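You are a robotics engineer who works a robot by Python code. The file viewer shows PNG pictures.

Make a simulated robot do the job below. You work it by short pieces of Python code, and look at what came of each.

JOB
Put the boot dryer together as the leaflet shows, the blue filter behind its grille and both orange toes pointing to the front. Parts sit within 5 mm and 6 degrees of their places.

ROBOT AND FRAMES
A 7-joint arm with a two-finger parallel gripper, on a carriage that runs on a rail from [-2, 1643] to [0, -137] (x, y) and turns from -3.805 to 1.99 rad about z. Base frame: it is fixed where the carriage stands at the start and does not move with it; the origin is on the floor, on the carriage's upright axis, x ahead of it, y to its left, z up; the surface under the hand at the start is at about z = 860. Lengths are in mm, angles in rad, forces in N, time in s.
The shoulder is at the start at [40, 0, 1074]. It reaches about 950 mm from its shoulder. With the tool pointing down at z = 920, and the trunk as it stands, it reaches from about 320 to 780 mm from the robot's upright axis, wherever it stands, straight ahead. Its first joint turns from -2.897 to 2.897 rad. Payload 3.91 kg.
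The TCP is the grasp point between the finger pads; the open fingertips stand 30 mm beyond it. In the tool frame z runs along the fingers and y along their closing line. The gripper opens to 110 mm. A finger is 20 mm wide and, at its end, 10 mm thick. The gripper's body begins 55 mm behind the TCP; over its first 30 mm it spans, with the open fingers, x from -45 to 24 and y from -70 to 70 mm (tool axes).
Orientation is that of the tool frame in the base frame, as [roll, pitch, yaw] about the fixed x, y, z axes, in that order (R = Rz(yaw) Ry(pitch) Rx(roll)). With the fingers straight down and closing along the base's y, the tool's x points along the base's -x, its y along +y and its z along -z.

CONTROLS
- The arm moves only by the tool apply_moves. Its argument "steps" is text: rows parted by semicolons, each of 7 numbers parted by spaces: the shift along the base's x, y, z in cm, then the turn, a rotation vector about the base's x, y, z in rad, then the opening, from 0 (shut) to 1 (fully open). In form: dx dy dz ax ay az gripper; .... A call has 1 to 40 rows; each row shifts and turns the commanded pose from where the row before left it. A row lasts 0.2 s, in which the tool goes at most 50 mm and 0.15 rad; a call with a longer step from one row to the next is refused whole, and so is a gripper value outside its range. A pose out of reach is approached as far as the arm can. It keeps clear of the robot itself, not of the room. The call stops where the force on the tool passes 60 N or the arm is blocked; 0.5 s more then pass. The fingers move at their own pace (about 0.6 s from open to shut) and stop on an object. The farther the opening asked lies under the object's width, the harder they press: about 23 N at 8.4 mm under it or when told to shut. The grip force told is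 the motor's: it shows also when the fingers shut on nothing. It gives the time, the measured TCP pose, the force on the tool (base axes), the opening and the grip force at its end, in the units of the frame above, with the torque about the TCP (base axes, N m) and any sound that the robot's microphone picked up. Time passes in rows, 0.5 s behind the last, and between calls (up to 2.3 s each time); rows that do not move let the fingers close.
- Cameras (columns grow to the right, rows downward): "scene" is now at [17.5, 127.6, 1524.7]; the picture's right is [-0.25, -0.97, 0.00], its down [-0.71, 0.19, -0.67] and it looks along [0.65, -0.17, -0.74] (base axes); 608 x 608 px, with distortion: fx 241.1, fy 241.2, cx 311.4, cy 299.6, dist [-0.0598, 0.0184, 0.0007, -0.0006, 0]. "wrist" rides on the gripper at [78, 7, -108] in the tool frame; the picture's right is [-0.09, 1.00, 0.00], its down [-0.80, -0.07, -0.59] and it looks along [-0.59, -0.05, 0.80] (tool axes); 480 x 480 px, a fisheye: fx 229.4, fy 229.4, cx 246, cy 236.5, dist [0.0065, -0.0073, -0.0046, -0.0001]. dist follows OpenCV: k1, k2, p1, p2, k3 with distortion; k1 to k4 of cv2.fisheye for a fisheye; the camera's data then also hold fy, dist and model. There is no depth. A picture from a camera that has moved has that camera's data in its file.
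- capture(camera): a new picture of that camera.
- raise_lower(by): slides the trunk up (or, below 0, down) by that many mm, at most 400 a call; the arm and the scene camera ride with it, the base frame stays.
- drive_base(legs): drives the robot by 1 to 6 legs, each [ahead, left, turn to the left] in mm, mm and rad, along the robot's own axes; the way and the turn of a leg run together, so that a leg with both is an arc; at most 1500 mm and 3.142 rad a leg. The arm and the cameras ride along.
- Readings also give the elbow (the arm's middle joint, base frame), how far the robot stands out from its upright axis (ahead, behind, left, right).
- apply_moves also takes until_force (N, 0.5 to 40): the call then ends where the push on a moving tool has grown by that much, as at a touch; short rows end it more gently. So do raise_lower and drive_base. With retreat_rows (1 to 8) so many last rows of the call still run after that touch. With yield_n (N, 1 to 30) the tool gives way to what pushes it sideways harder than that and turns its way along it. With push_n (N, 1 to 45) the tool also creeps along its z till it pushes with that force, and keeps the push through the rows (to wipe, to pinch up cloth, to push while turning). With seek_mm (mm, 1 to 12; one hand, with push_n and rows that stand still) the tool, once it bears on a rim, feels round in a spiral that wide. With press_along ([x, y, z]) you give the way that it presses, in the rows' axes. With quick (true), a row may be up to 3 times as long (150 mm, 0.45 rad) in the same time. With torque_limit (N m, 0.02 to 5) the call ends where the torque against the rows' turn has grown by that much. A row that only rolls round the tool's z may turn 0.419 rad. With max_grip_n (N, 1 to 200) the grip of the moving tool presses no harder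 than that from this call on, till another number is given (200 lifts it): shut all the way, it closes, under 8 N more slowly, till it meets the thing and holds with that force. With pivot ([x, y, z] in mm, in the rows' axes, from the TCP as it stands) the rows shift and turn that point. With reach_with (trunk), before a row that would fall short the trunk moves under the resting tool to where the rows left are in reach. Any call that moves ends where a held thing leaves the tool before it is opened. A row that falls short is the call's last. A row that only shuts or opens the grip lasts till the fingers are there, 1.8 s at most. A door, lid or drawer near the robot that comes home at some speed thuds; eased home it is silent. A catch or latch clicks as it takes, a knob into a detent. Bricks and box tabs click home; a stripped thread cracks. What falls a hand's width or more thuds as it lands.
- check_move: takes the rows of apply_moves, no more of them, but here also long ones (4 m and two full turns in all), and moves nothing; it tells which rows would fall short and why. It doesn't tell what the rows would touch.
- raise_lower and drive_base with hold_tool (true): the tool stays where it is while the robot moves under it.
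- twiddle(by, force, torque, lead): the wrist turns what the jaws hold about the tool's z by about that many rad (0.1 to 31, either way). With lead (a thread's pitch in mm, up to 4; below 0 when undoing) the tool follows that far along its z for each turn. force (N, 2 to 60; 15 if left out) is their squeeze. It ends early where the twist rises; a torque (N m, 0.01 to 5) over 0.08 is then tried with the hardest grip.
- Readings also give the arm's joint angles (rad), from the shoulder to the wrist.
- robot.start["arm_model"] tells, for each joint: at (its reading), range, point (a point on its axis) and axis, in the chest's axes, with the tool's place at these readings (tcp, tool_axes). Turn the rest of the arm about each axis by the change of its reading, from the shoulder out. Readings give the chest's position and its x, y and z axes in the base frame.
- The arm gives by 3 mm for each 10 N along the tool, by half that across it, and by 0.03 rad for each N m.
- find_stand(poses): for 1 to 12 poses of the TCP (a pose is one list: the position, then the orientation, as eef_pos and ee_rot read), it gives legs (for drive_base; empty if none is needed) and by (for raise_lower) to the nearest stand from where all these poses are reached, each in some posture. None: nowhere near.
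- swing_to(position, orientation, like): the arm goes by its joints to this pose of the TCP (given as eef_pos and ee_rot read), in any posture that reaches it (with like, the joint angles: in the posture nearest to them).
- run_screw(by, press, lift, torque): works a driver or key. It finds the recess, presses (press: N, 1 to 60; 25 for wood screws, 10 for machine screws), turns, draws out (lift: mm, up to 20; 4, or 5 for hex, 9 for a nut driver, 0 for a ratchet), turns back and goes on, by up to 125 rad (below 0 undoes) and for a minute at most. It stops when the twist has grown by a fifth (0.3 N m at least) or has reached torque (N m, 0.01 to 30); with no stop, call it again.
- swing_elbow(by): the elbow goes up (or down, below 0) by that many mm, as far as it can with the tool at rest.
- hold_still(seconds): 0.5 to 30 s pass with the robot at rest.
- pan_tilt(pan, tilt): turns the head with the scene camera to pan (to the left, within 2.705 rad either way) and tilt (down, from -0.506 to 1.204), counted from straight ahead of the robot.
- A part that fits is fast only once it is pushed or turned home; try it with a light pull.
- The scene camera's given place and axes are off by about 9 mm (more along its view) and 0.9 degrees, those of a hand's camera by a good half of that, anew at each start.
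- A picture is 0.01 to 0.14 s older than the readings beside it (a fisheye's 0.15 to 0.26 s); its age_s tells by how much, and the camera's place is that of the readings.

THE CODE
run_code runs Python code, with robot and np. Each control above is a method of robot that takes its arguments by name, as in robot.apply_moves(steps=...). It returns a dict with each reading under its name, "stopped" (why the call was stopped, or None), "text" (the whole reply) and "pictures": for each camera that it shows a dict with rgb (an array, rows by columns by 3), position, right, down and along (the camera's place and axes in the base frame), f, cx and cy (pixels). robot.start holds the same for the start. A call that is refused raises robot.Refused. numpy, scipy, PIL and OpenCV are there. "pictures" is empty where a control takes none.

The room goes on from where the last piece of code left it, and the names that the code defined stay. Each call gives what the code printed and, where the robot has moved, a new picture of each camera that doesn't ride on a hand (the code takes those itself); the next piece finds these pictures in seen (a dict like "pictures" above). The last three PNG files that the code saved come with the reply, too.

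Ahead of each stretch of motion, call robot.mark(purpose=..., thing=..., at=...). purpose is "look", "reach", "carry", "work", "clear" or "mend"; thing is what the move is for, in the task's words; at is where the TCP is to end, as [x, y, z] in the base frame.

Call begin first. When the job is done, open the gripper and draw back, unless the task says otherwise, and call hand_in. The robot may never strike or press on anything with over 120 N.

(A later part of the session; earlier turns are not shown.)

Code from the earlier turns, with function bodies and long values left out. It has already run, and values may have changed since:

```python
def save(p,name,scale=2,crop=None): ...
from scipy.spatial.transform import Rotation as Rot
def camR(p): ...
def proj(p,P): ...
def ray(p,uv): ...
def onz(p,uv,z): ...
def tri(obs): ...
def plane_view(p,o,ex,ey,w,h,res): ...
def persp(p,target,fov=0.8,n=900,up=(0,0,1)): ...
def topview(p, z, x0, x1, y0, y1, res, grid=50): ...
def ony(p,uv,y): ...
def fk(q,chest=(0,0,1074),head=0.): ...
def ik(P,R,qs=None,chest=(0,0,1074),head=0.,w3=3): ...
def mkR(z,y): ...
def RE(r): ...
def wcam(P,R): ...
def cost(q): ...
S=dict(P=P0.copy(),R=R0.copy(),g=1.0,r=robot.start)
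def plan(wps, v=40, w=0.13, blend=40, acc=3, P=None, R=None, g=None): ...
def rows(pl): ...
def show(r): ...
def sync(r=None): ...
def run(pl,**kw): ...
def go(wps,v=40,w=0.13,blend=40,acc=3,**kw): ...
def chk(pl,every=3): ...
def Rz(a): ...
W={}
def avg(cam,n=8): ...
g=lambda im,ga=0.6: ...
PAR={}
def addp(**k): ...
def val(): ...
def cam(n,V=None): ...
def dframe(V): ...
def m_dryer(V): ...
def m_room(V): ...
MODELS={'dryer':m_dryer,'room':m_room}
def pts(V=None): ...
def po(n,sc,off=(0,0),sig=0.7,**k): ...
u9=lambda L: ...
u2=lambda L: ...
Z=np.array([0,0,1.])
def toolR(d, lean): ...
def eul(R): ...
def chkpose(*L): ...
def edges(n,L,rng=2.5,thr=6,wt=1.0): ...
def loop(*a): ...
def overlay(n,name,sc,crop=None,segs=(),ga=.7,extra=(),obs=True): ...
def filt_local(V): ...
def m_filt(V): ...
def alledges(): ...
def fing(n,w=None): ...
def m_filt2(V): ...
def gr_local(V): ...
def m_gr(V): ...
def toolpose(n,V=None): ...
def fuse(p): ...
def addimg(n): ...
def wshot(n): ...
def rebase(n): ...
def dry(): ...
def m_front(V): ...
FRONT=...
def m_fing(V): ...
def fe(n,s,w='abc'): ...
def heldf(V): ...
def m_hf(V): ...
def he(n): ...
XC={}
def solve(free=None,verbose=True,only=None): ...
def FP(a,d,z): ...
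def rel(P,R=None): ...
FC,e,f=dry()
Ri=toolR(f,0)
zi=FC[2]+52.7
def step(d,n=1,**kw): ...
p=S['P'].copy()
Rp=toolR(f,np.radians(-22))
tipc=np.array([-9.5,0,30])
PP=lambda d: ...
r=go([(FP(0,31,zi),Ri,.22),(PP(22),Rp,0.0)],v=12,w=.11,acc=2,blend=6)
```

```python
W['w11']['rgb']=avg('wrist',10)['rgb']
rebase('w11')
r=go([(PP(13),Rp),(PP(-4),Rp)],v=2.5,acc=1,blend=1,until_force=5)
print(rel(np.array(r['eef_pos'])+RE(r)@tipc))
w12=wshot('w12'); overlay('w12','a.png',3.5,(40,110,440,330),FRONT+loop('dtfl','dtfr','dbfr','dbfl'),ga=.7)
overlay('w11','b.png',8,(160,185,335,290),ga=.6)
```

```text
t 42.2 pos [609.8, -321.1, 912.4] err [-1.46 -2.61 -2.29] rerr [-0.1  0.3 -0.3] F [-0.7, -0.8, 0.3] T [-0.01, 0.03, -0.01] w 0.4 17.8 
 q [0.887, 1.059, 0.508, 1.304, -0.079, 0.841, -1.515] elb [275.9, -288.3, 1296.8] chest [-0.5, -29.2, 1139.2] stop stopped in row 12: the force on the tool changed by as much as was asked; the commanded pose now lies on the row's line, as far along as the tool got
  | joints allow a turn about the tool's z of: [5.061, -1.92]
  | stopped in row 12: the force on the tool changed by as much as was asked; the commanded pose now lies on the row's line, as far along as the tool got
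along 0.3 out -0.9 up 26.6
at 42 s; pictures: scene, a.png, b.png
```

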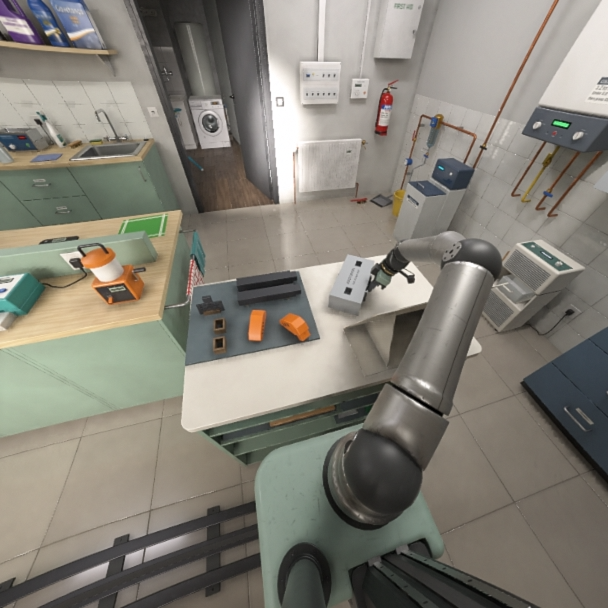

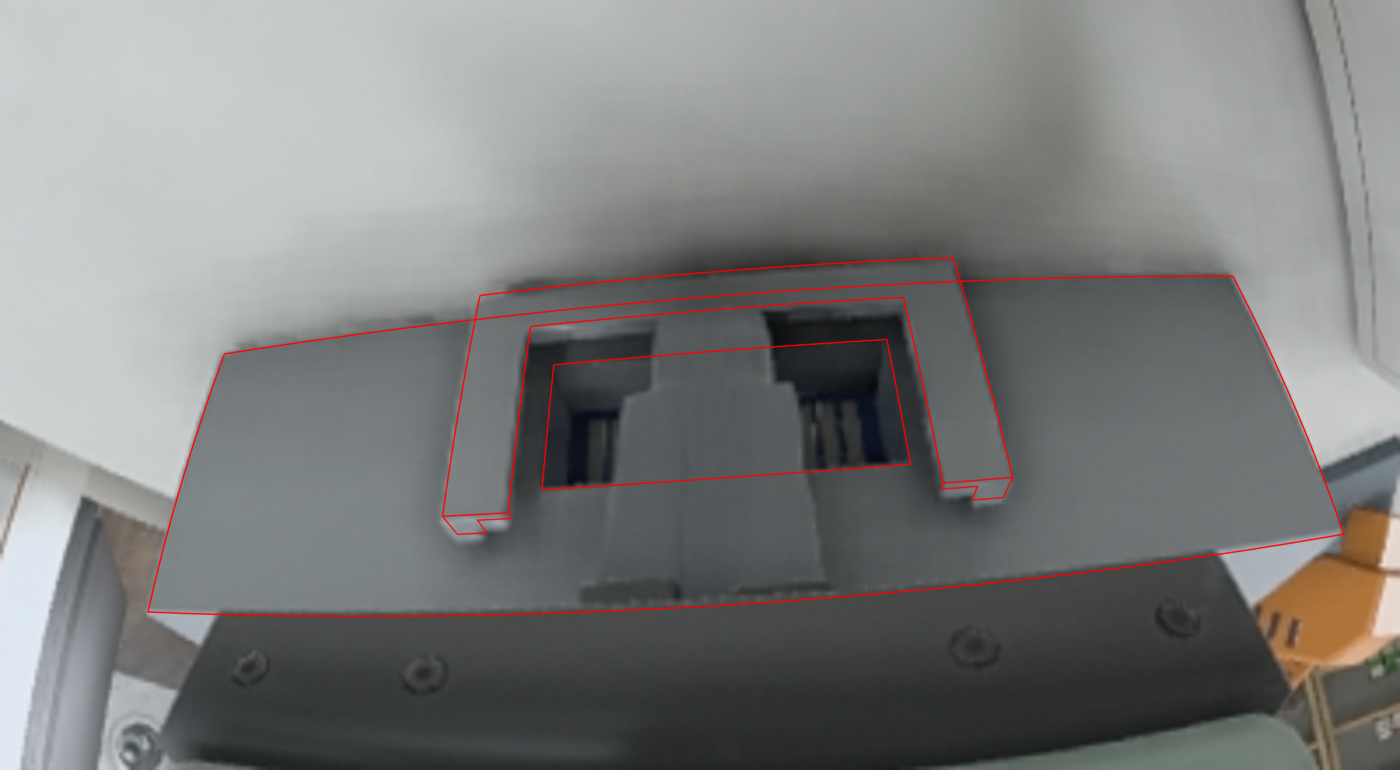

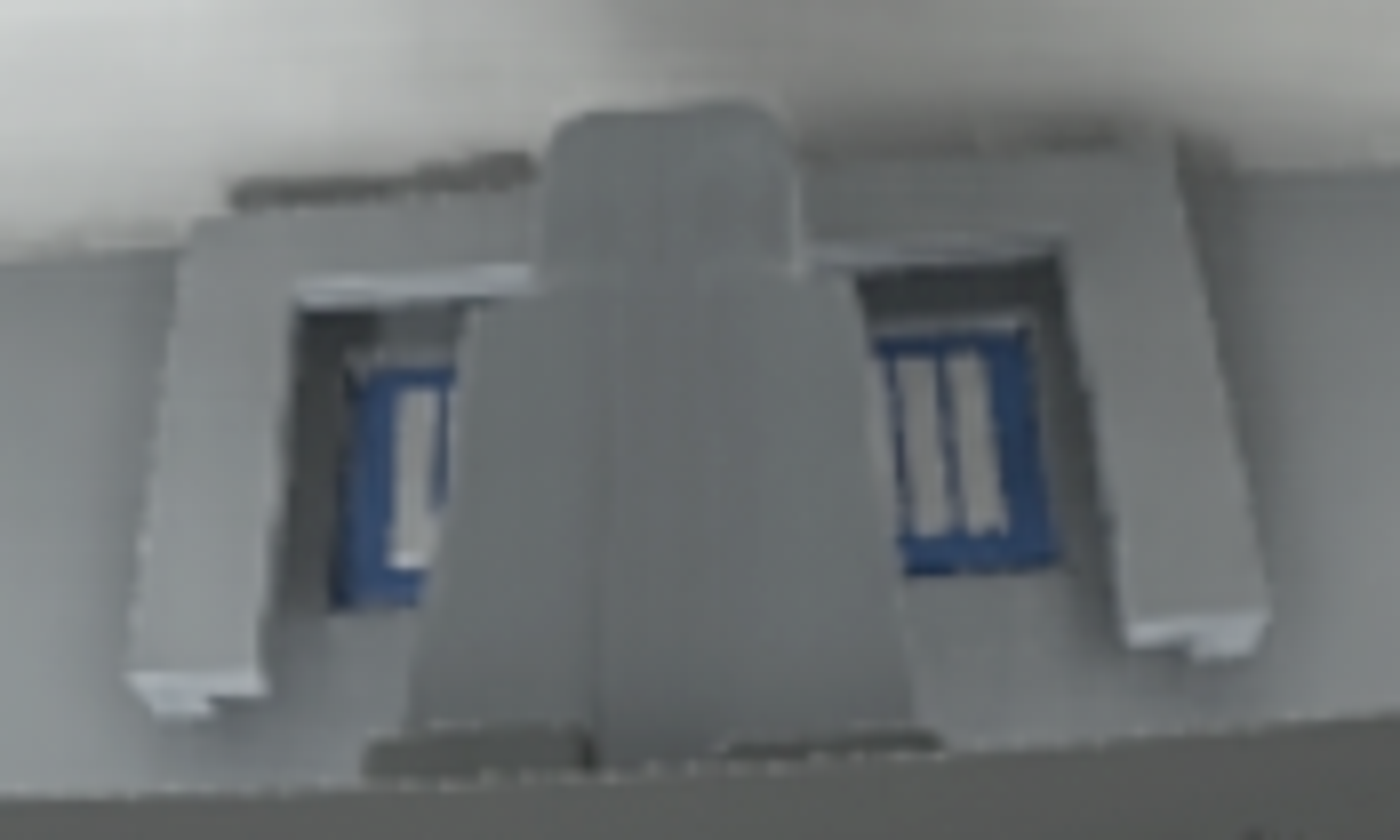

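```python
W['w12']['rgb']=avg('wrist',10)['rgb']
po('w11',8,(160,185),lotr=(128,675),litr=(258,667),lowr=(160,717),lgwr=(215,714),lgir=(268,697),litl=(1124,622),lotl=(1270,609),lowl=(1255,657),lgwl=(1192,661),lgil=(1126,647),lobr=(196,219),lobl=(1172,143),libr=(298,277),libl=(1060,228),p1r=(331,610),p1l=(1062,568),p0r=(347,350),p0l=(1035,310))
solve(verbose=False)
for n in ('w11','w12'):
    edges(n,[('dbfr','dtfr',0,.9),('dbfl','dtfl',0,.6),('dbfr','dbfl',0.12,.25),('dbfl','dbfr',0,.25),('lobl','lotl',.3,1),('lobr','lotr',.5,1),('libl','litl'),('libr','litr'),('p1l','p1r',0,.2),('p1r','p1l',0,.13)],2,3)
edges('w12',[('dtfr','dtfl',0,.06),('dtfl','dtfr',0,.1),('dtfr','dtbr',0,.2)],2,3)
solve(verbose='wtdpl')
V=val(); c=cam('w12')
for uv in [(590,411),(840,395)]: print(rel(onz(c,(np.array(uv)+.5)/3.5-.5+[40,110],V['tz']+V['pz0'])[0]))
for n in ('w8','w9','w11','w12'): print(n,toolpose(n)[0]-W[n]['P'],toolpose(n)[0]-W[n]['Pc'])
overlay('w12','b.png',8,(160,175,335,280),FRONT,ga=.5)
```

```text
cost 226.7 wc0=0.138(0.2) wc1=-2.872(0.57) wc2=0.4862(0.52) wc3=-0.002073(0.0016) wc4=0.009603(0.0012) wc5=-0.002845(0.001) tz=861.2(0.73) dx=655(0.39) dy=-257.1(0.35) da=-0.6185(0.0015) dL=258.4(0.57) dW=119(0.31) dH=71.77(0.23) pz0=16.03(0.37) pz1=46.3(0.18) pW=70.82(0.64) lo=52.27(0.17) li=39.09(0.14) ld=7.915(0.26) lh=56.18(0.29) lb=11.79(0.53) lg=46.19(0.41) lt=4.19(0.82)
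  res ('w2', 'b00') [-2.5  0.1]
  res ('w11', 'lobr') [-0.5 -2.6]
  res ('w7', 'hw7th', 'hw7tb') (np.float64(0.61), 11)
  res ('w11', 'libl', 'litl') (np.float64(0.53), 40)
  res ('w12', 'libl', 'litl') (np.float64(0.43), 27)
along 30.8 out -18.8 up 16.0
along -27.1 out -20.0 up 16.0
w8 [-2.04  0.01  1.  ] [-1.07  0.14  0.4 ]
w9 [-0.44 -0.74  0.89] [ 0.31 -0.46 -0.05]
w11 [ 0.88  1.61 -1.93] [-1.72  0.39 -0.02]
w12 [-0.11  0.62  0.37] [-0.11  0.62  0.37]
at 42 s; pictures: b.png
```

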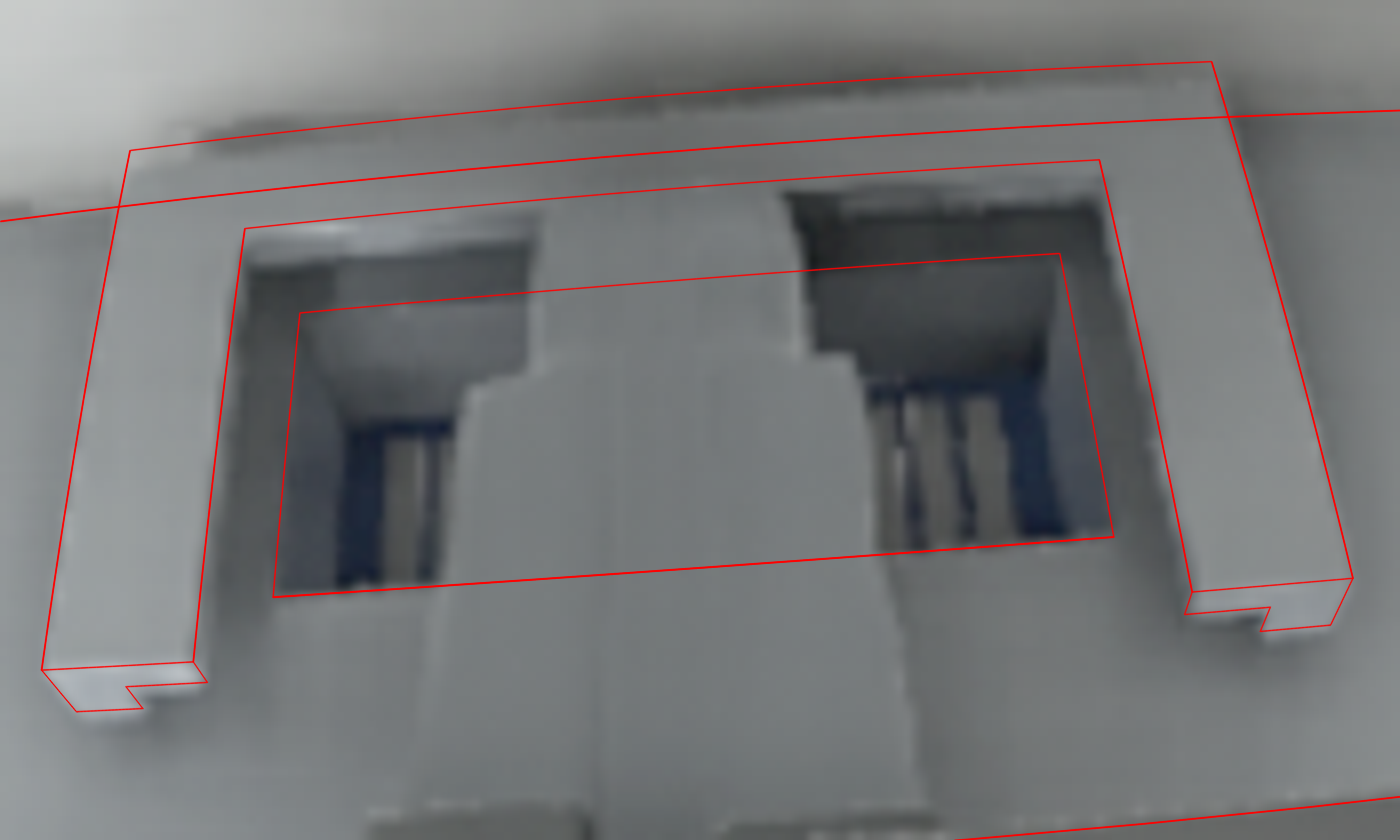

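```python
rebase('w12'); FC,e,f=dry(); V=val(); Q=pts()
top=np.mean([Q['rv'+k] for k in ('nl','nr','fl','fr')],0); print(top)
Rg=toolR([0,1],0); Pg=top+Z*(30-14)
robot.mark(purpose='reach',thing='grille',at=Pg.tolist())
p=S['P']
pl=plan([(p+f*24+Z*12,Rp,0),(p+f*24+Z*100,toolR(Rz(-.25)@f,-.2),.1),([625,0,1030],toolR(Rz(-1.4)@f,0),.4),(Pg+Z*45,Rg,.36)],w=.145,blend=45); chk(pl,4)
r=run(pl)
w13=wshot('w13')
GR=loop('rbnl','rbnr','rtnr','rtnl')+loop('rbfl','rbfr','rtfr','rtfl')+loop('rvnl','rvnr','rvfr','rvfl')
overlay('w13','a.png',2.4,None,loop('m00','m01','m11','m10'),ga=.7)
overlay('w13','b.png',7,(170,120,320,290),ga=.5)
```

```text
[660.49 298.95 949.39]
21 rows
every row is in reach
0 [ 609.69 -320.48  912.77] [ 0.6   1.    0.01  1.3   0.48  0.9  -1.85] 0.0 [ 320.4  -220.32 1313.43]
4 [ 597.22 -323.24 1007.31] [ 0.55  0.79 -0.    1.38  0.25  0.92 -1.35] 0.0 [ 293.25 -183.58 1379.14]
8 [ 610.5  -168.7  1021.45] [ 0.26  0.66 -0.    1.57  0.09  0.83 -0.44] 0.0 [ 293.85  -97.14 1415.8 ]
12 [ 624.36  -10.01 1028.72] [-0.03  0.68 -0.    1.51  0.    0.94  0.45] 0.0 [ 307.1   -20.31 1411.5 ]
16 [ 642.22  145.08 1020.49] [-0.28  0.8  -0.    1.31  0.    1.03  1.27] 0.0 [ 326.42   53.98 1377.14]
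20 [ 658.97  286.13 1011.23] [-0.47  1.02 -0.    0.9   0.    1.22  1.99] 0.0 [ 346.12  127.05 1304.85]
21 [ 660.49  298.95 1010.39] [-0.48  1.05 -0.    0.84  0.    1.25  2.06] 0.0 [ 348.06  134.   1294.21]
t 46.9 pos [660.7, 300.4, 1010.8] err [0.21 1.45 0.41] rerr [-0.2 -0.   0.1] F [0.4, -0.5, 0.2] T [0.01, 0.0, -0.01] w 39.8 0.0 
 q [-0.579, 1.065, -0.236, 0.838, 0.211, 1.258, 1.967] elb [337.7, 153.3, 1293.9] chest [-0.6, -29.2, 1139.2] stop None
  | joints allow a turn about the tool's z of: [1.222, -5.411]
at 47 s; pictures: scene, a.png, b.png
```

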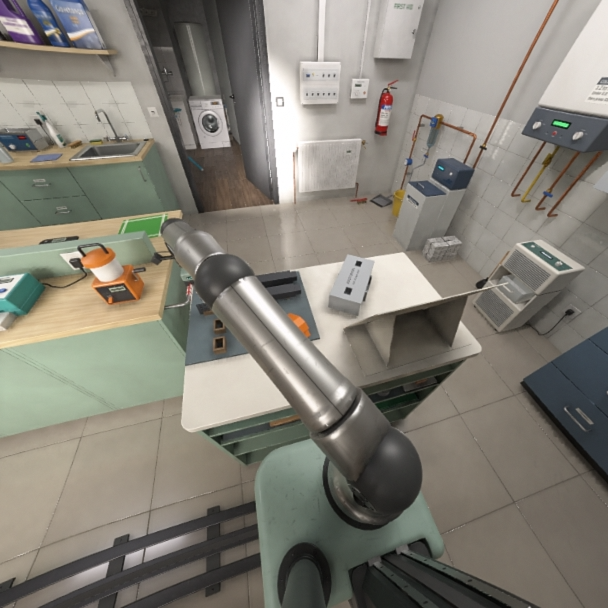

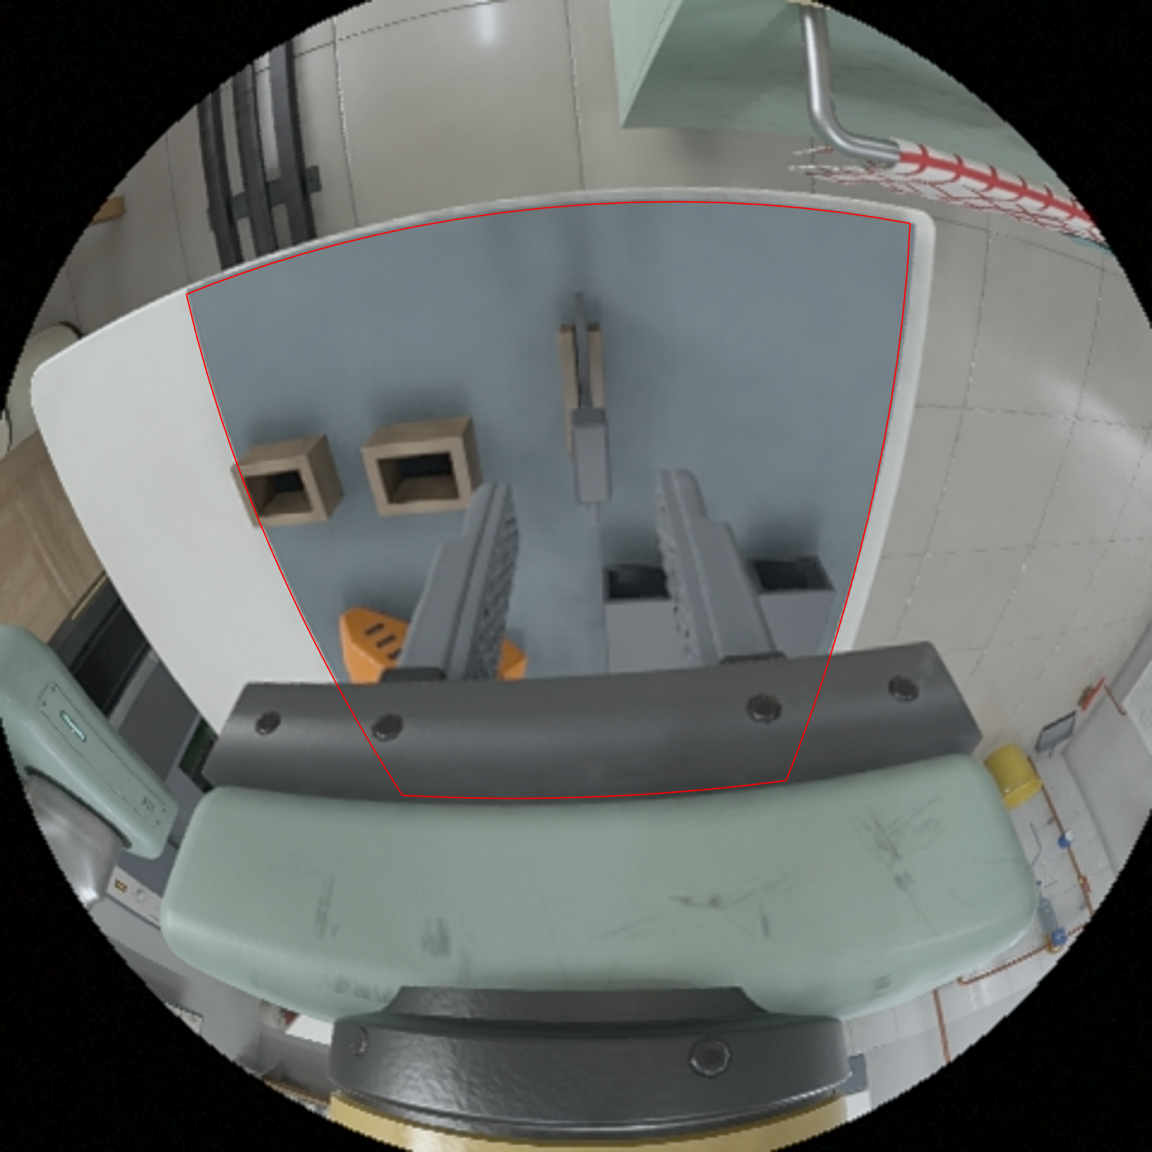

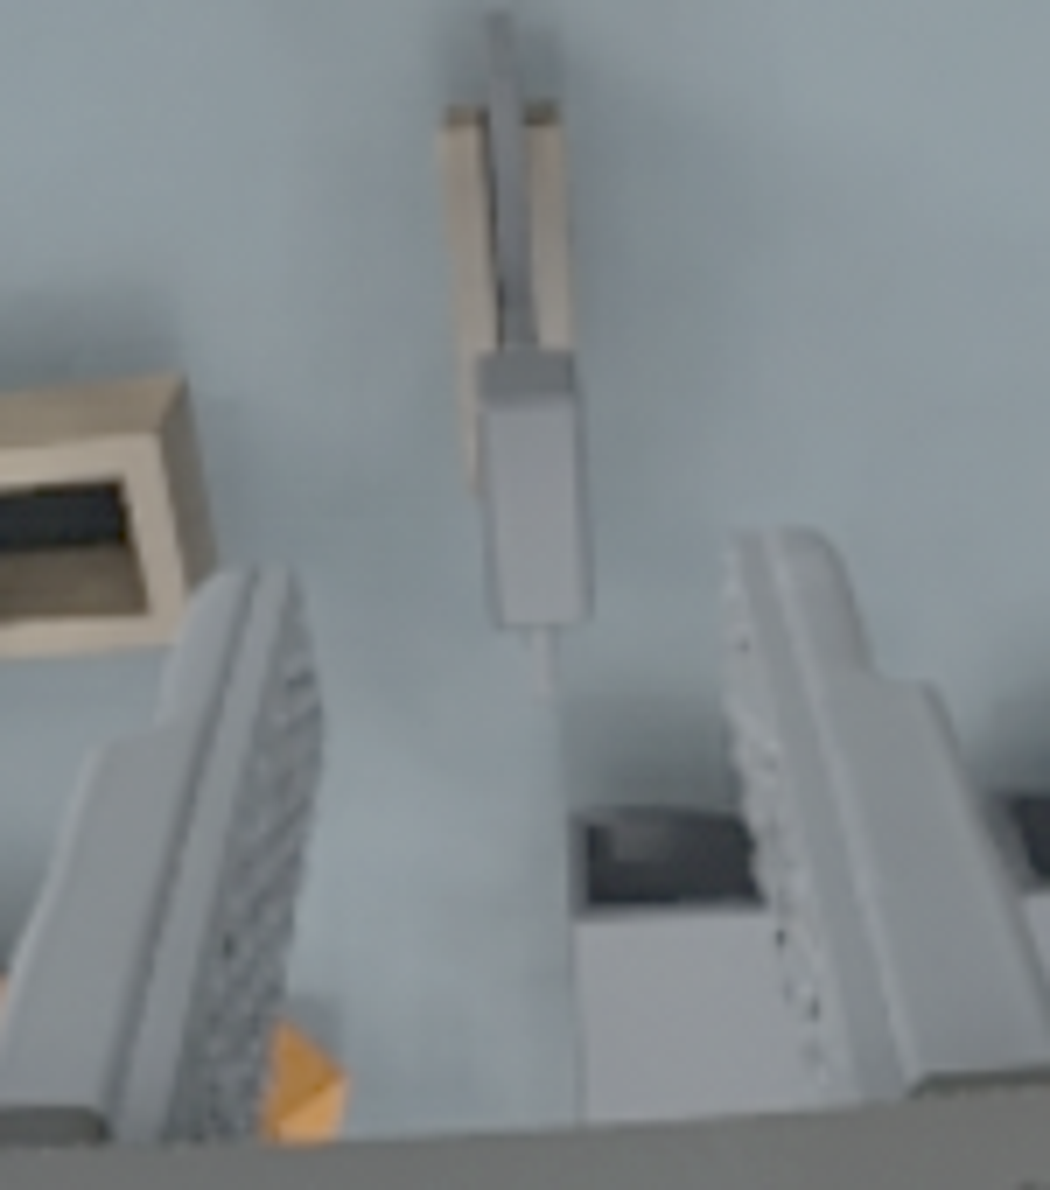

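```python
W['w13']['rgb']=avg('wrist',12)['rgb']
addp(rhh=(15,4))
_gl=gr_local
def gr_local(V):
    L=_gl(V)
    for k in ('nl','nr','fl','fr'): L['u'+k]=L['v'+k]-[0,0,V['rhh']]
    return L
po('w13',7,(170,120),rvnl=(480,402),rvfl=(579,396),rvfr=(592,622),rvnr=(496,628),runl=(477,354),rufl=(574,349),rtnr=(533,700),rtfr=(555,699),rbnl=(488,14),rbfl=(510,14))
po('w7',2.4,rbfr=(196,287),rtfr=(137,310))
PAR['rto'][2]=.01;PAR['rto'][0]=0
edges('w13',[('m01','m11',.02,.98),('m01','m00',0,.25),('m11','m10',0,.4)],2)
solve(verbose='wtmr')
GR=loop('rtnl','rtnr','rtfr','rtfl')+loop('rbfl','rbnl','rtnl','rtfl')+loop('rvnl','rvnr','rvfr','rvfl')
overlay('w13','b.png',7,(170,110,320,290),GR,ga=.5)
overlay('w7','a.png',9,(10,70,100,150),GR+loop('rbfl','rbfr','rtfr','rtfl')+loop('rvfl','rvfr','rufr','rufl'),ga=.5)
```

```text
cost 237.4 wc0=0.1036(0.19) wc1=-3.25(0.55) wc2=0.5571(0.52) wc3=-0.003273(0.0015) wc4=0.009734(0.0011) wc5=-0.002712(0.00095) tz=861.1(0.72) mt=2.362(0.52) mx0=454.9(0.48) mx1=818.5(0.39) my0=-67.39(0.44) my1=385.5(0.48) ma=-0.01161(0.0011) rx=658.7(0.54) ry=298.9(0.47) rz=868.8(1) ra=-0.02016(0.0062) rt=0.03124(0.0063) rW=90.39(0.62) rH=50.57(0.92) rT=3.234(0.54) rtw=28.91(0.56) rth=31(0.77) rtt=10.99(0.44) rto=9.691e-05(0.01) rhh=14.97(1.4)
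  res ('w2', 'b00') [-2.6  0. ]
  res ('w3', 'm01') [-1.9 -1.3]
  res ('w11', 'lobr') [-0.5 -2.5]
  res ('w7', 'hw7th', 'hw7tb') (np.float64(0.61), 11)
  res ('w11', 'libl', 'litl') (np.float64(0.54), 40)
  res ('w12', 'libl', 'litl') (np.float64(0.43), 27)
at 47 s; pictures: b.png, a.png
```

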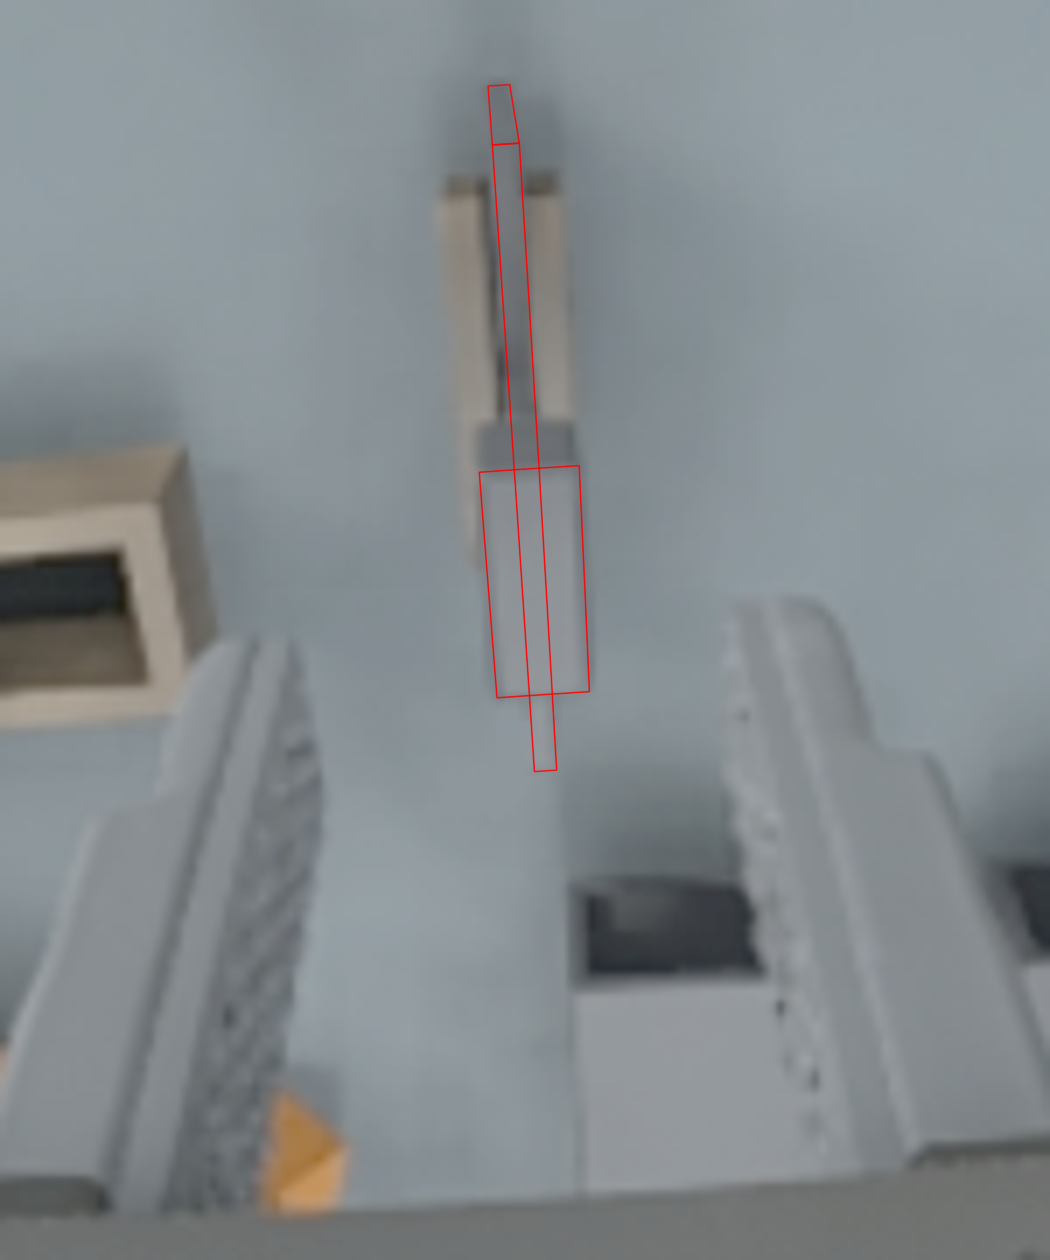

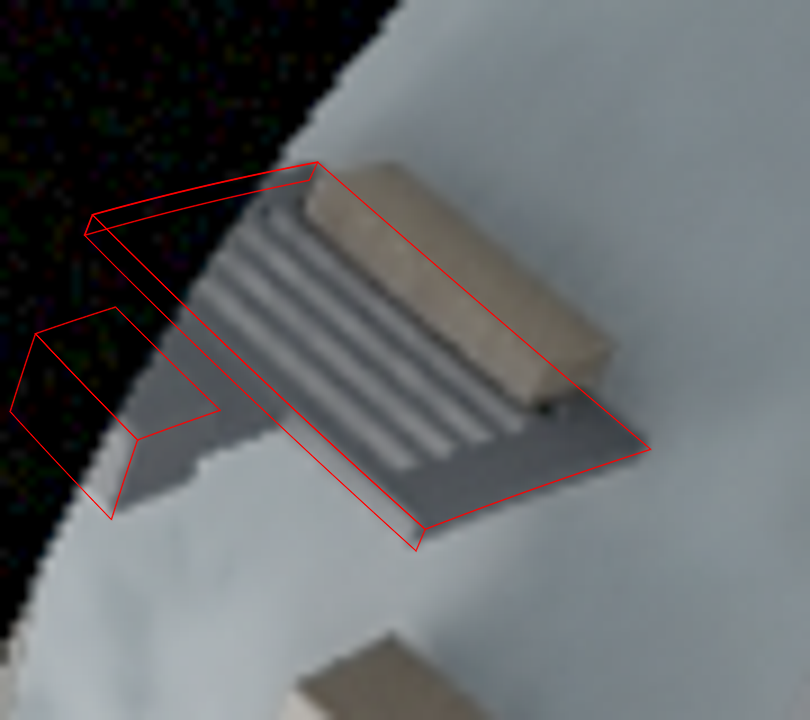

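```python
rebase('w13'); V=val(); Q=pts()
top=np.mean([Q['rv'+k] for k in ('nl','nr','fl','fr')],0)
Rg=toolR(Rz(-.015)@[0,1,0],0); Pg=np.array([659.6,top[1],top[2]+15]); print(S['P'],Pg)
r=go([(Pg+Z*20,Rg),(Pg,Rg)],v=15,acc=2,blend=8)
w14=wshot('w14'); overlay('w14','b.png',6,(170,130,320,290),GR,ga=.5)
```

```text
[ 659.6   299.52 1010.17] [659.6  298.88 965.36]
t 48.1 pos [661.5, 298.5, 967.5] err [ 1.9  -0.38  2.14] rerr [-0.2  0.1  0.2] F [0.0, -0.1, 0.4] T [0.04, -0.02, 0.02] w 39.8 0.0 
 q [-0.578, 1.112, -0.232, 0.869, 0.222, 1.182, 1.972] elb [344.9, 160.5, 1272.2] chest [-0.5, -29.1, 1139.2] stop None
  | joints allow a turn about the tool's z of: [1.222, -5.411]
at 48 s; pictures: scene, b.png
```

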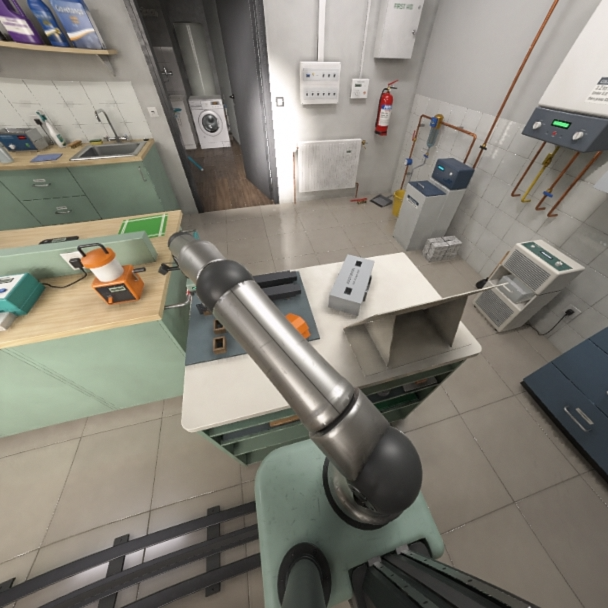

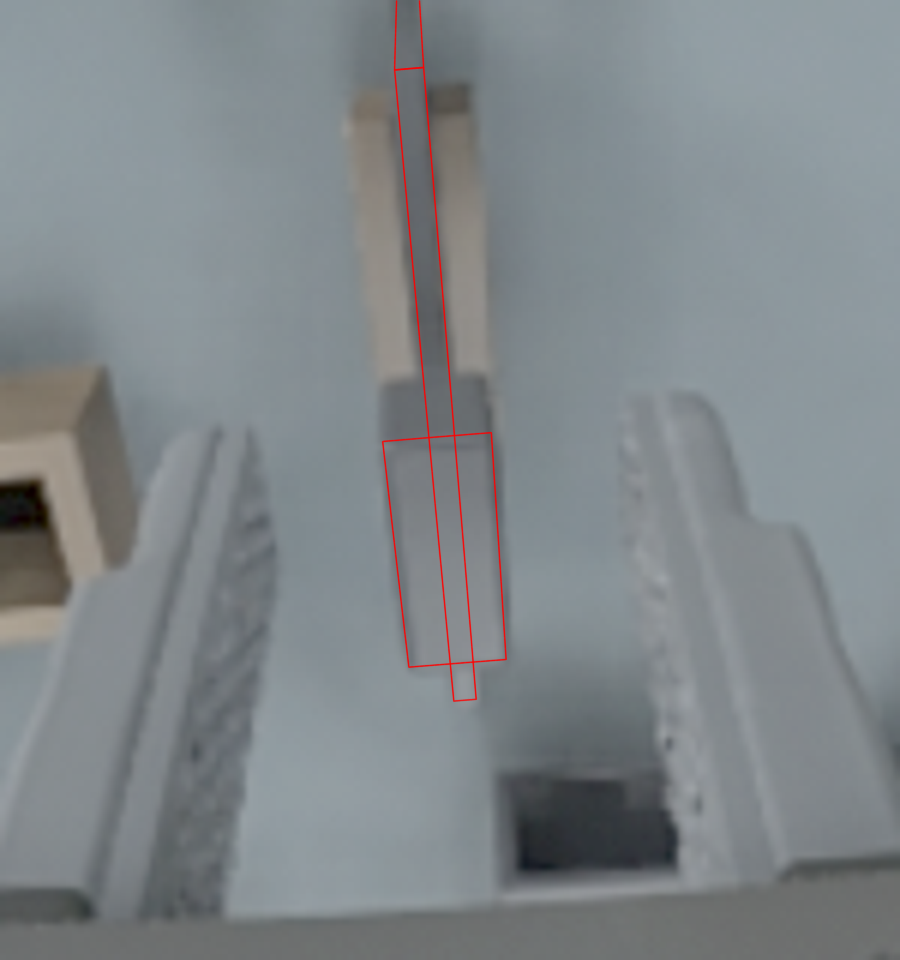

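```python
r=robot.apply_moves(steps='0 0 0 0 0 0 0'); S['g']=0; show(r)
w15=wshot('w15')
if 7<r['gripper_width']<13:
    FC,e,f=dry(); Rgi=toolR(-e,0); PG=FP(0,7,FC[2]+56.2+8+96.5)
    robot.mark(purpose='carry',thing='grille',at=FP(0,2,FC[2]+11+96.5).tolist())
    pl=plan([(Pg+Z*70,Rg),([655,180,1060],toolR(Rz(.2)@[0,1,0],0)),(FP(0,8,1060),Rgi),(PG,Rgi)],blend=40,acc=4)
    print(pl[0][-7:]); chk(pl,0); r=run(pl)
    w16=wshot('w16'); overlay('w16','a.png',2.4,None,FRONT+loop('dtfl','dtfr','dtbr','dtbl'),ga=.7)
    overlay('w16','b.png',6,(170,100,320,290),ga=.6)
    overlay('w15','c.png',6,(170,100,320,290),ga=.6)
```

```text
t 48.6 pos [661.3, 298.5, 967.2] err [ 1.7  -0.38  1.84] rerr [-0.2  0.1  0.2] F [-0.5, -1.1, 0.1] T [-0.01, 0.09, -0.04] w 10.9 23.1 
 q [-0.578, 1.112, -0.232, 0.869, 0.222, 1.183, 1.972] elb [344.9, 160.5, 1272.2] chest [-0.4, -29.1, 1139.2] stop None
  | mean force: [-0.72, -0.27, -0.1]
  | joints allow a turn about the tool's z of: [1.222, -5.411]
[[ 627.36 -167.04 1060.  ]
 [ 624.25 -206.11 1060.  ]
 [ 621.14 -245.19 1060.  ]
 [ 618.02 -284.27 1060.  ]
 [ 616.09 -310.09 1051.02]
 [ 616.24 -311.49 1031.62]
 [ 616.39 -311.28 1021.83]]
21 rows
every row is in reach
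t 53.3 pos [618.4, -312.4, 1022.7] err [ 2.01 -1.12  0.87] rerr [-0.1 -0.5 -0.2] F [0.1, -0.4, -0.9] T [0.03, -0.03, -0.01] w 10.9 22.9 
 q [0.403, 0.84, -0.099, 1.232, 0.087, 1.066, 0.115] elb [323.3, -150.9, 1366.7] chest [-0.3, -29.2, 1139.2] stop None
  | joints allow a turn about the tool's z of: [3.316, -3.665]
at 53 s; pictures: scene, a.png, b.png, c.png
```

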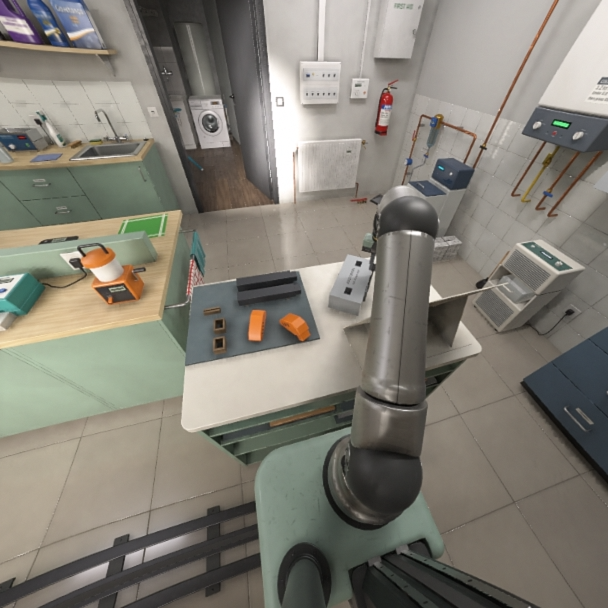

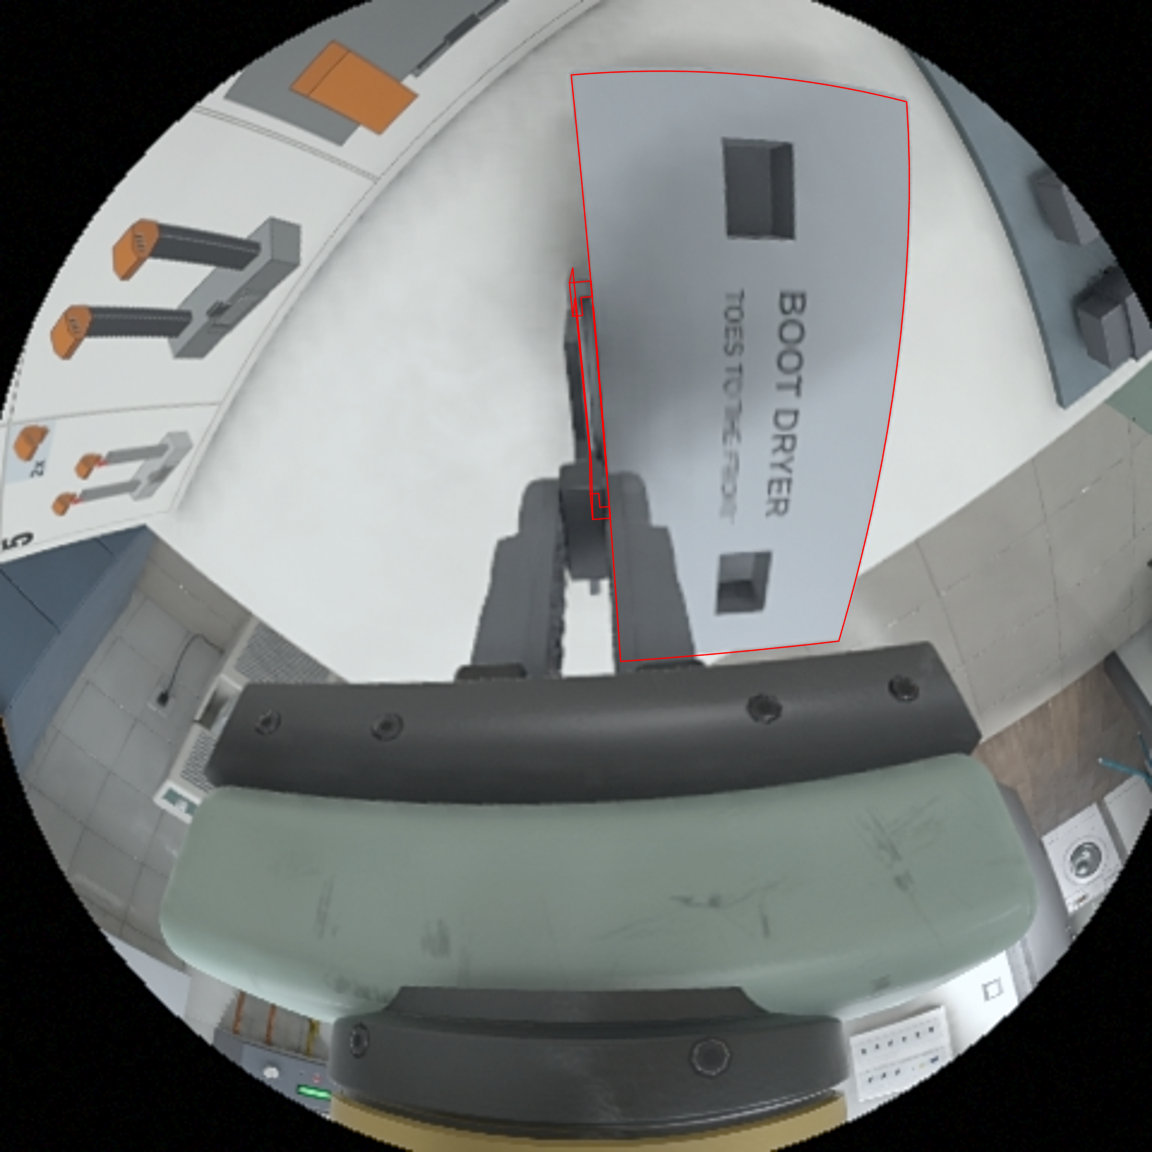

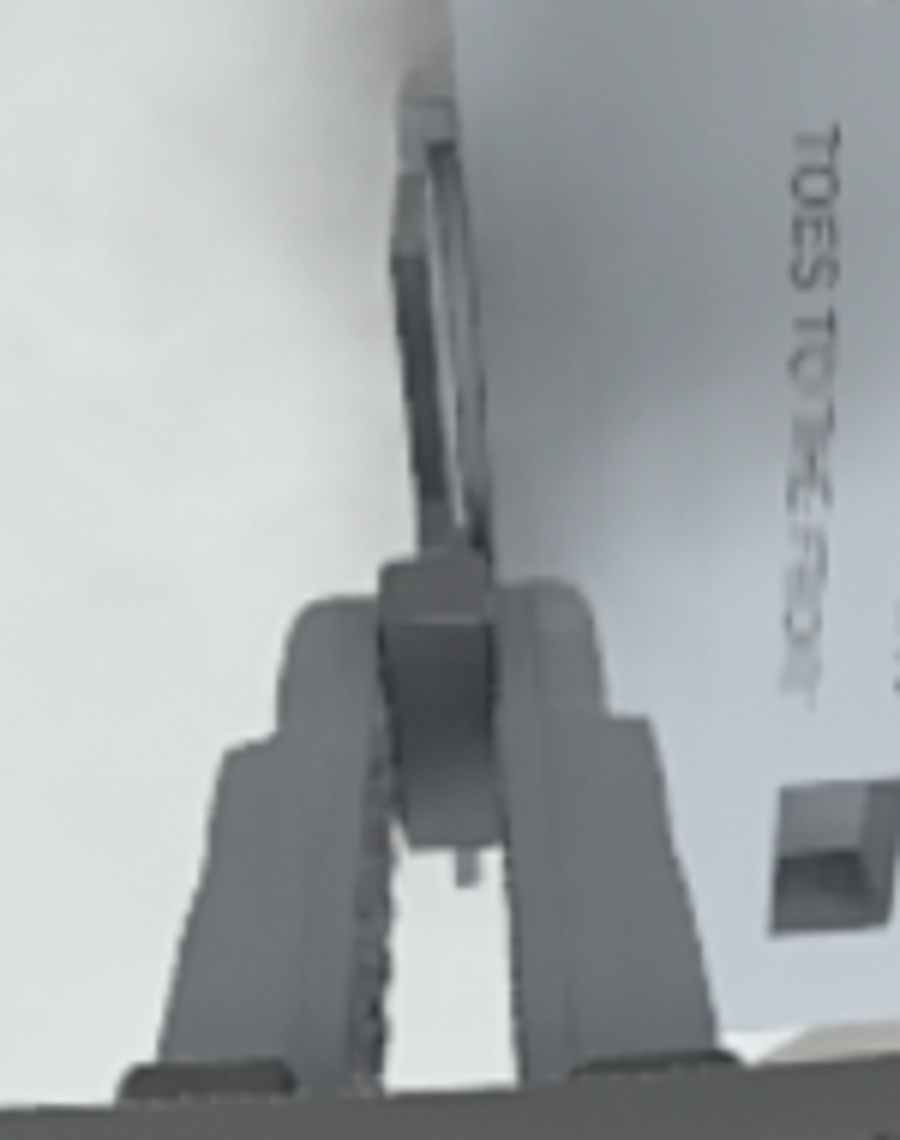

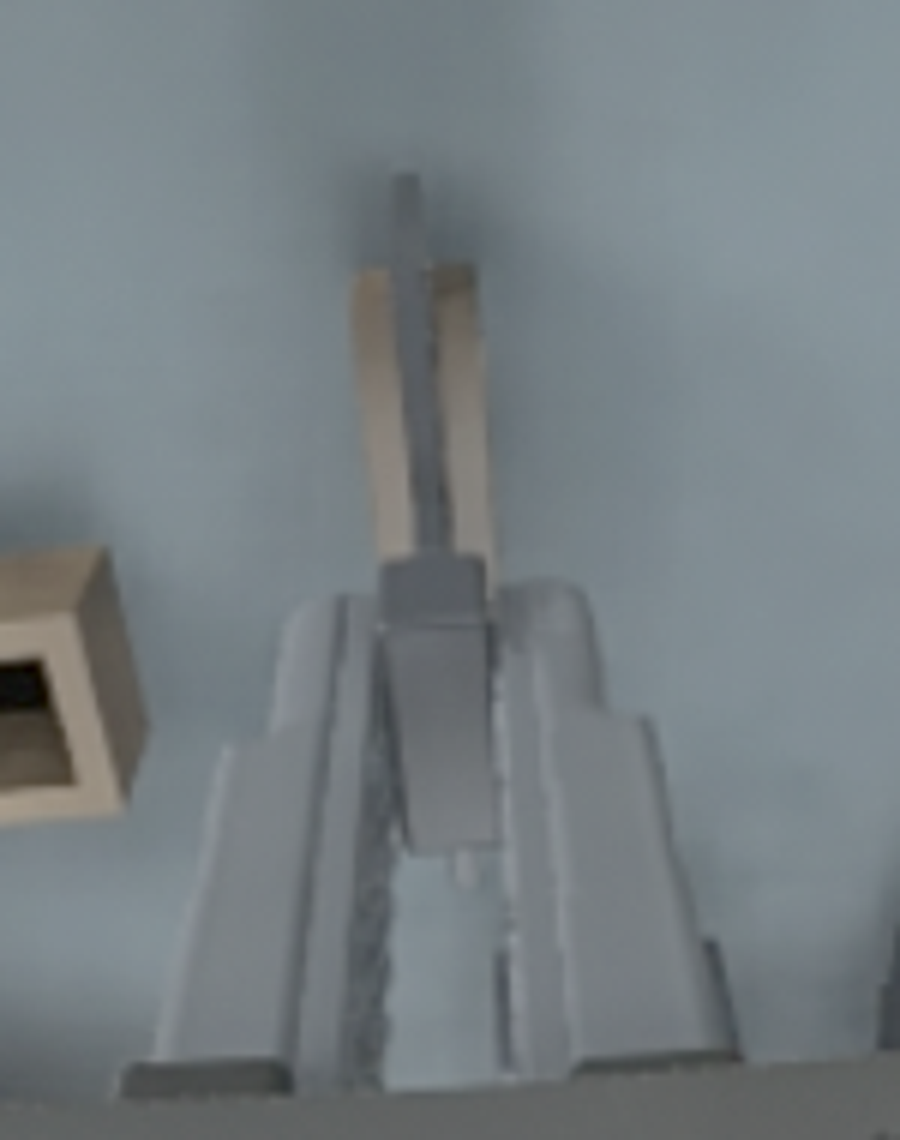

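```python
W['w16']['rgb']=avg('wrist',10)['rgb']
HELD={}
def held(pre,local,o,R,ims,sp=(3,1,3),sr=(.01,.02,.01)):
    HELD[pre]=dict(local=local,R=R,ims=ims)
    for i in range(3): addp(**{pre+'p%d'%i:(o[i],sp[i]),pre+'r%d'%i:(0,sr[i])})
    def m(V):
        Q={}; o,Rh=hpose(pre,V); L=local(V)
        for n in HELD[pre]['ims']:
            P,R=toolpose(n,V); A=R@Rh; b=P+R@o
            for k,p in L.items(): Q[pre+n+k]=b+A@p
        return Q
    MODELS[pre]=m
def hpose(pre,V=None):
    V=V or val(); return np.array([V[pre+'p%d'%i] for i in range(3)]),Rot.from_rotvec([V[pre+'r%d'%i] for i in range(3)]).as_matrix()@HELD[pre]['R']
def hpo(pre,n,sc,off=(0,0),sig=.7,**k): po(n,sc,off,sig,**{pre+n+a:v for a,v in k.items()})
def hed(pre,n,L): return [(pre+n+a[0],pre+n+a[1])+tuple(a[2:]) for a in L]
held('G',gr_local,[0,0,97],np.array([[0,1,0],[1,0,0],[0,0,-1.]]),['w15','w16'])
hpo('G','w16',6,(170,100),bnl=(401,174),bfl=(423,173),tnl=(391,257),tfl=(426,255),tnr=(456,888),tfr=(479,886),vnl=(382,624),vfl=(490,619),vnr=(408,851),vfr=(504,846),unl=(380,563),ufl=(484,555))
hpo('G','w15',6,(170,100),bnl=(395,175),bfl=(419,173),tnr=(454,888),tfr=(478,886),vnl=(382,626),vfl=(490,621),vnr=(408,853),vfr=(502,846),unl=(380,562),ufl=(484,554))
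XC['g']=lambda V,Q:np.r_[[(Q['Gw15b'+k]-Q['rb'+k])/[.6,.2,.2] for k in ('nl','nr')]].ravel()
SOCK=loop('s1bl','s1br','s1fr','s1fl')+loop('s2bl','s2br','s2fr','s2fl')
for i in range(2):
    edges('w16',SOCK+[('dtfl','dtbl',.3,1),('dtbl','dtbr',.1,1),('dtfl','dtfr',0,.25),('m10','m00',0,.45),('m10','m11',0,.2)],2.5-i,4)
    solve(verbose='wtdsGrl' if i else False)
Q=pts()
for k in ('bnl','bfl','bnr','bfr','tnl','tnr'): print(k,rel(Q['Gw16'+k]))
print(rel(*toolpose('w16')), toolpose('w16')[0]-w16['P'],toolpose('w16')[0]-S['P'])
GL=loop('tnl','tnr','tfr','tfl')+loop('bfl','bnl','tnl','tfl')+loop('vnl','vnr','vfr','vfl')
overlay('w16','b.png',9,(200,100,290,210),hed('G','w16',GL)+loop('lotl','lowl','lgwl','lgtl','lgil','litl'),ga=.6)
```

```text
cost 263.1 wc0=-0.07039(0.18) wc1=-3.178(0.51) wc2=0.6719(0.5) wc3=-0.003659(0.0014) wc4=0.01093(0.00098) wc5=-0.002772(0.00085) sc0=3.27(2.6) sc1=0.539(2.5) sc2=9.845(1.4) sc3=-0.01662(0.0028) sc4=0.01614(0.0026) sc5=-0.01074(0.0012) tz=861.3(0.69) dx=654.9(0.33) dy=-256.7(0.31) da=-0.6175(0.0012) dL=258.6(0.49) dW=118.9(0.26) dH=71.81(0.21) ss=169.5(0.35) so=0.04805(0.14) sa=36.58(0.17) sb=24.79(0.15) rx=658.8(0.46) ry=298.7(0.43) rz=868.7(0.94) ra=-0.01859(0.0053) rt=0.02942(0.0059) rW=90.49(0.5) rH=50.91(0.83) rT=3.442(0.31) rtw=29.02(0.35) rth=30.46(0.49) rtt=11.02(0.24) rto=0.0003767(0.01) lo=52.29(0.16) li=39.1(0.13) ld=7.984(0.27) lh=56.17(0.28) lb=11.83(0.53) lg=46.23(0.41) lt=4.245(0.83) rhh=14.79(0.64) Gp0=-0.2728(0.46) Gr0=0.01737(0.004) Gp1=-1.526(0.29) Gr1=0.00371(0.003) Gp2=97.83(1) Gr2=0.004037(0.0037)
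  res ('w2', 'b00') [-2.7 -0. ]
  res ('w3', 'm01') [-2.  -1.4]
  res ('w11', 'lobr') [-0.5 -2.6]
  res ('w8', 'lobl', 'lobr') (np.float64(-0.49), 35)
  res ('w7', 'hw7th', 'hw7tb') (np.float64(0.61), 11)
  res ('w11', 'libl', 'litl') (np.float64(0.53), 40)
  res ('w12', 'libl', 'litl') (np.float64(0.43), 27)
  res ('w12', 'dtfr', 'dtfl') (np.float64(-0.39), 11)
  res ('w16', 'm10', 'm00') (np.float64(-0.55), 40)
bnl along -41.4 out 9.3 up 63.1
bfl along -41.4 out 5.9 up 63.1
bnr along 49.1 out 10.1 up 63.4
bfr along 49.1 out 6.6 up 63.4
tnl along -41.6 out 8.8 up 114.0
tnr along 48.9 out 9.5 up 114.3
along 2.8 out 7.0 up 161.1 | rot e 0.59 f 0.07 z -90.23 [ 0.34 -0.17 -0.3 ] [ 2.35 -1.29  0.57]
at 53 s; pictures: b.png
```

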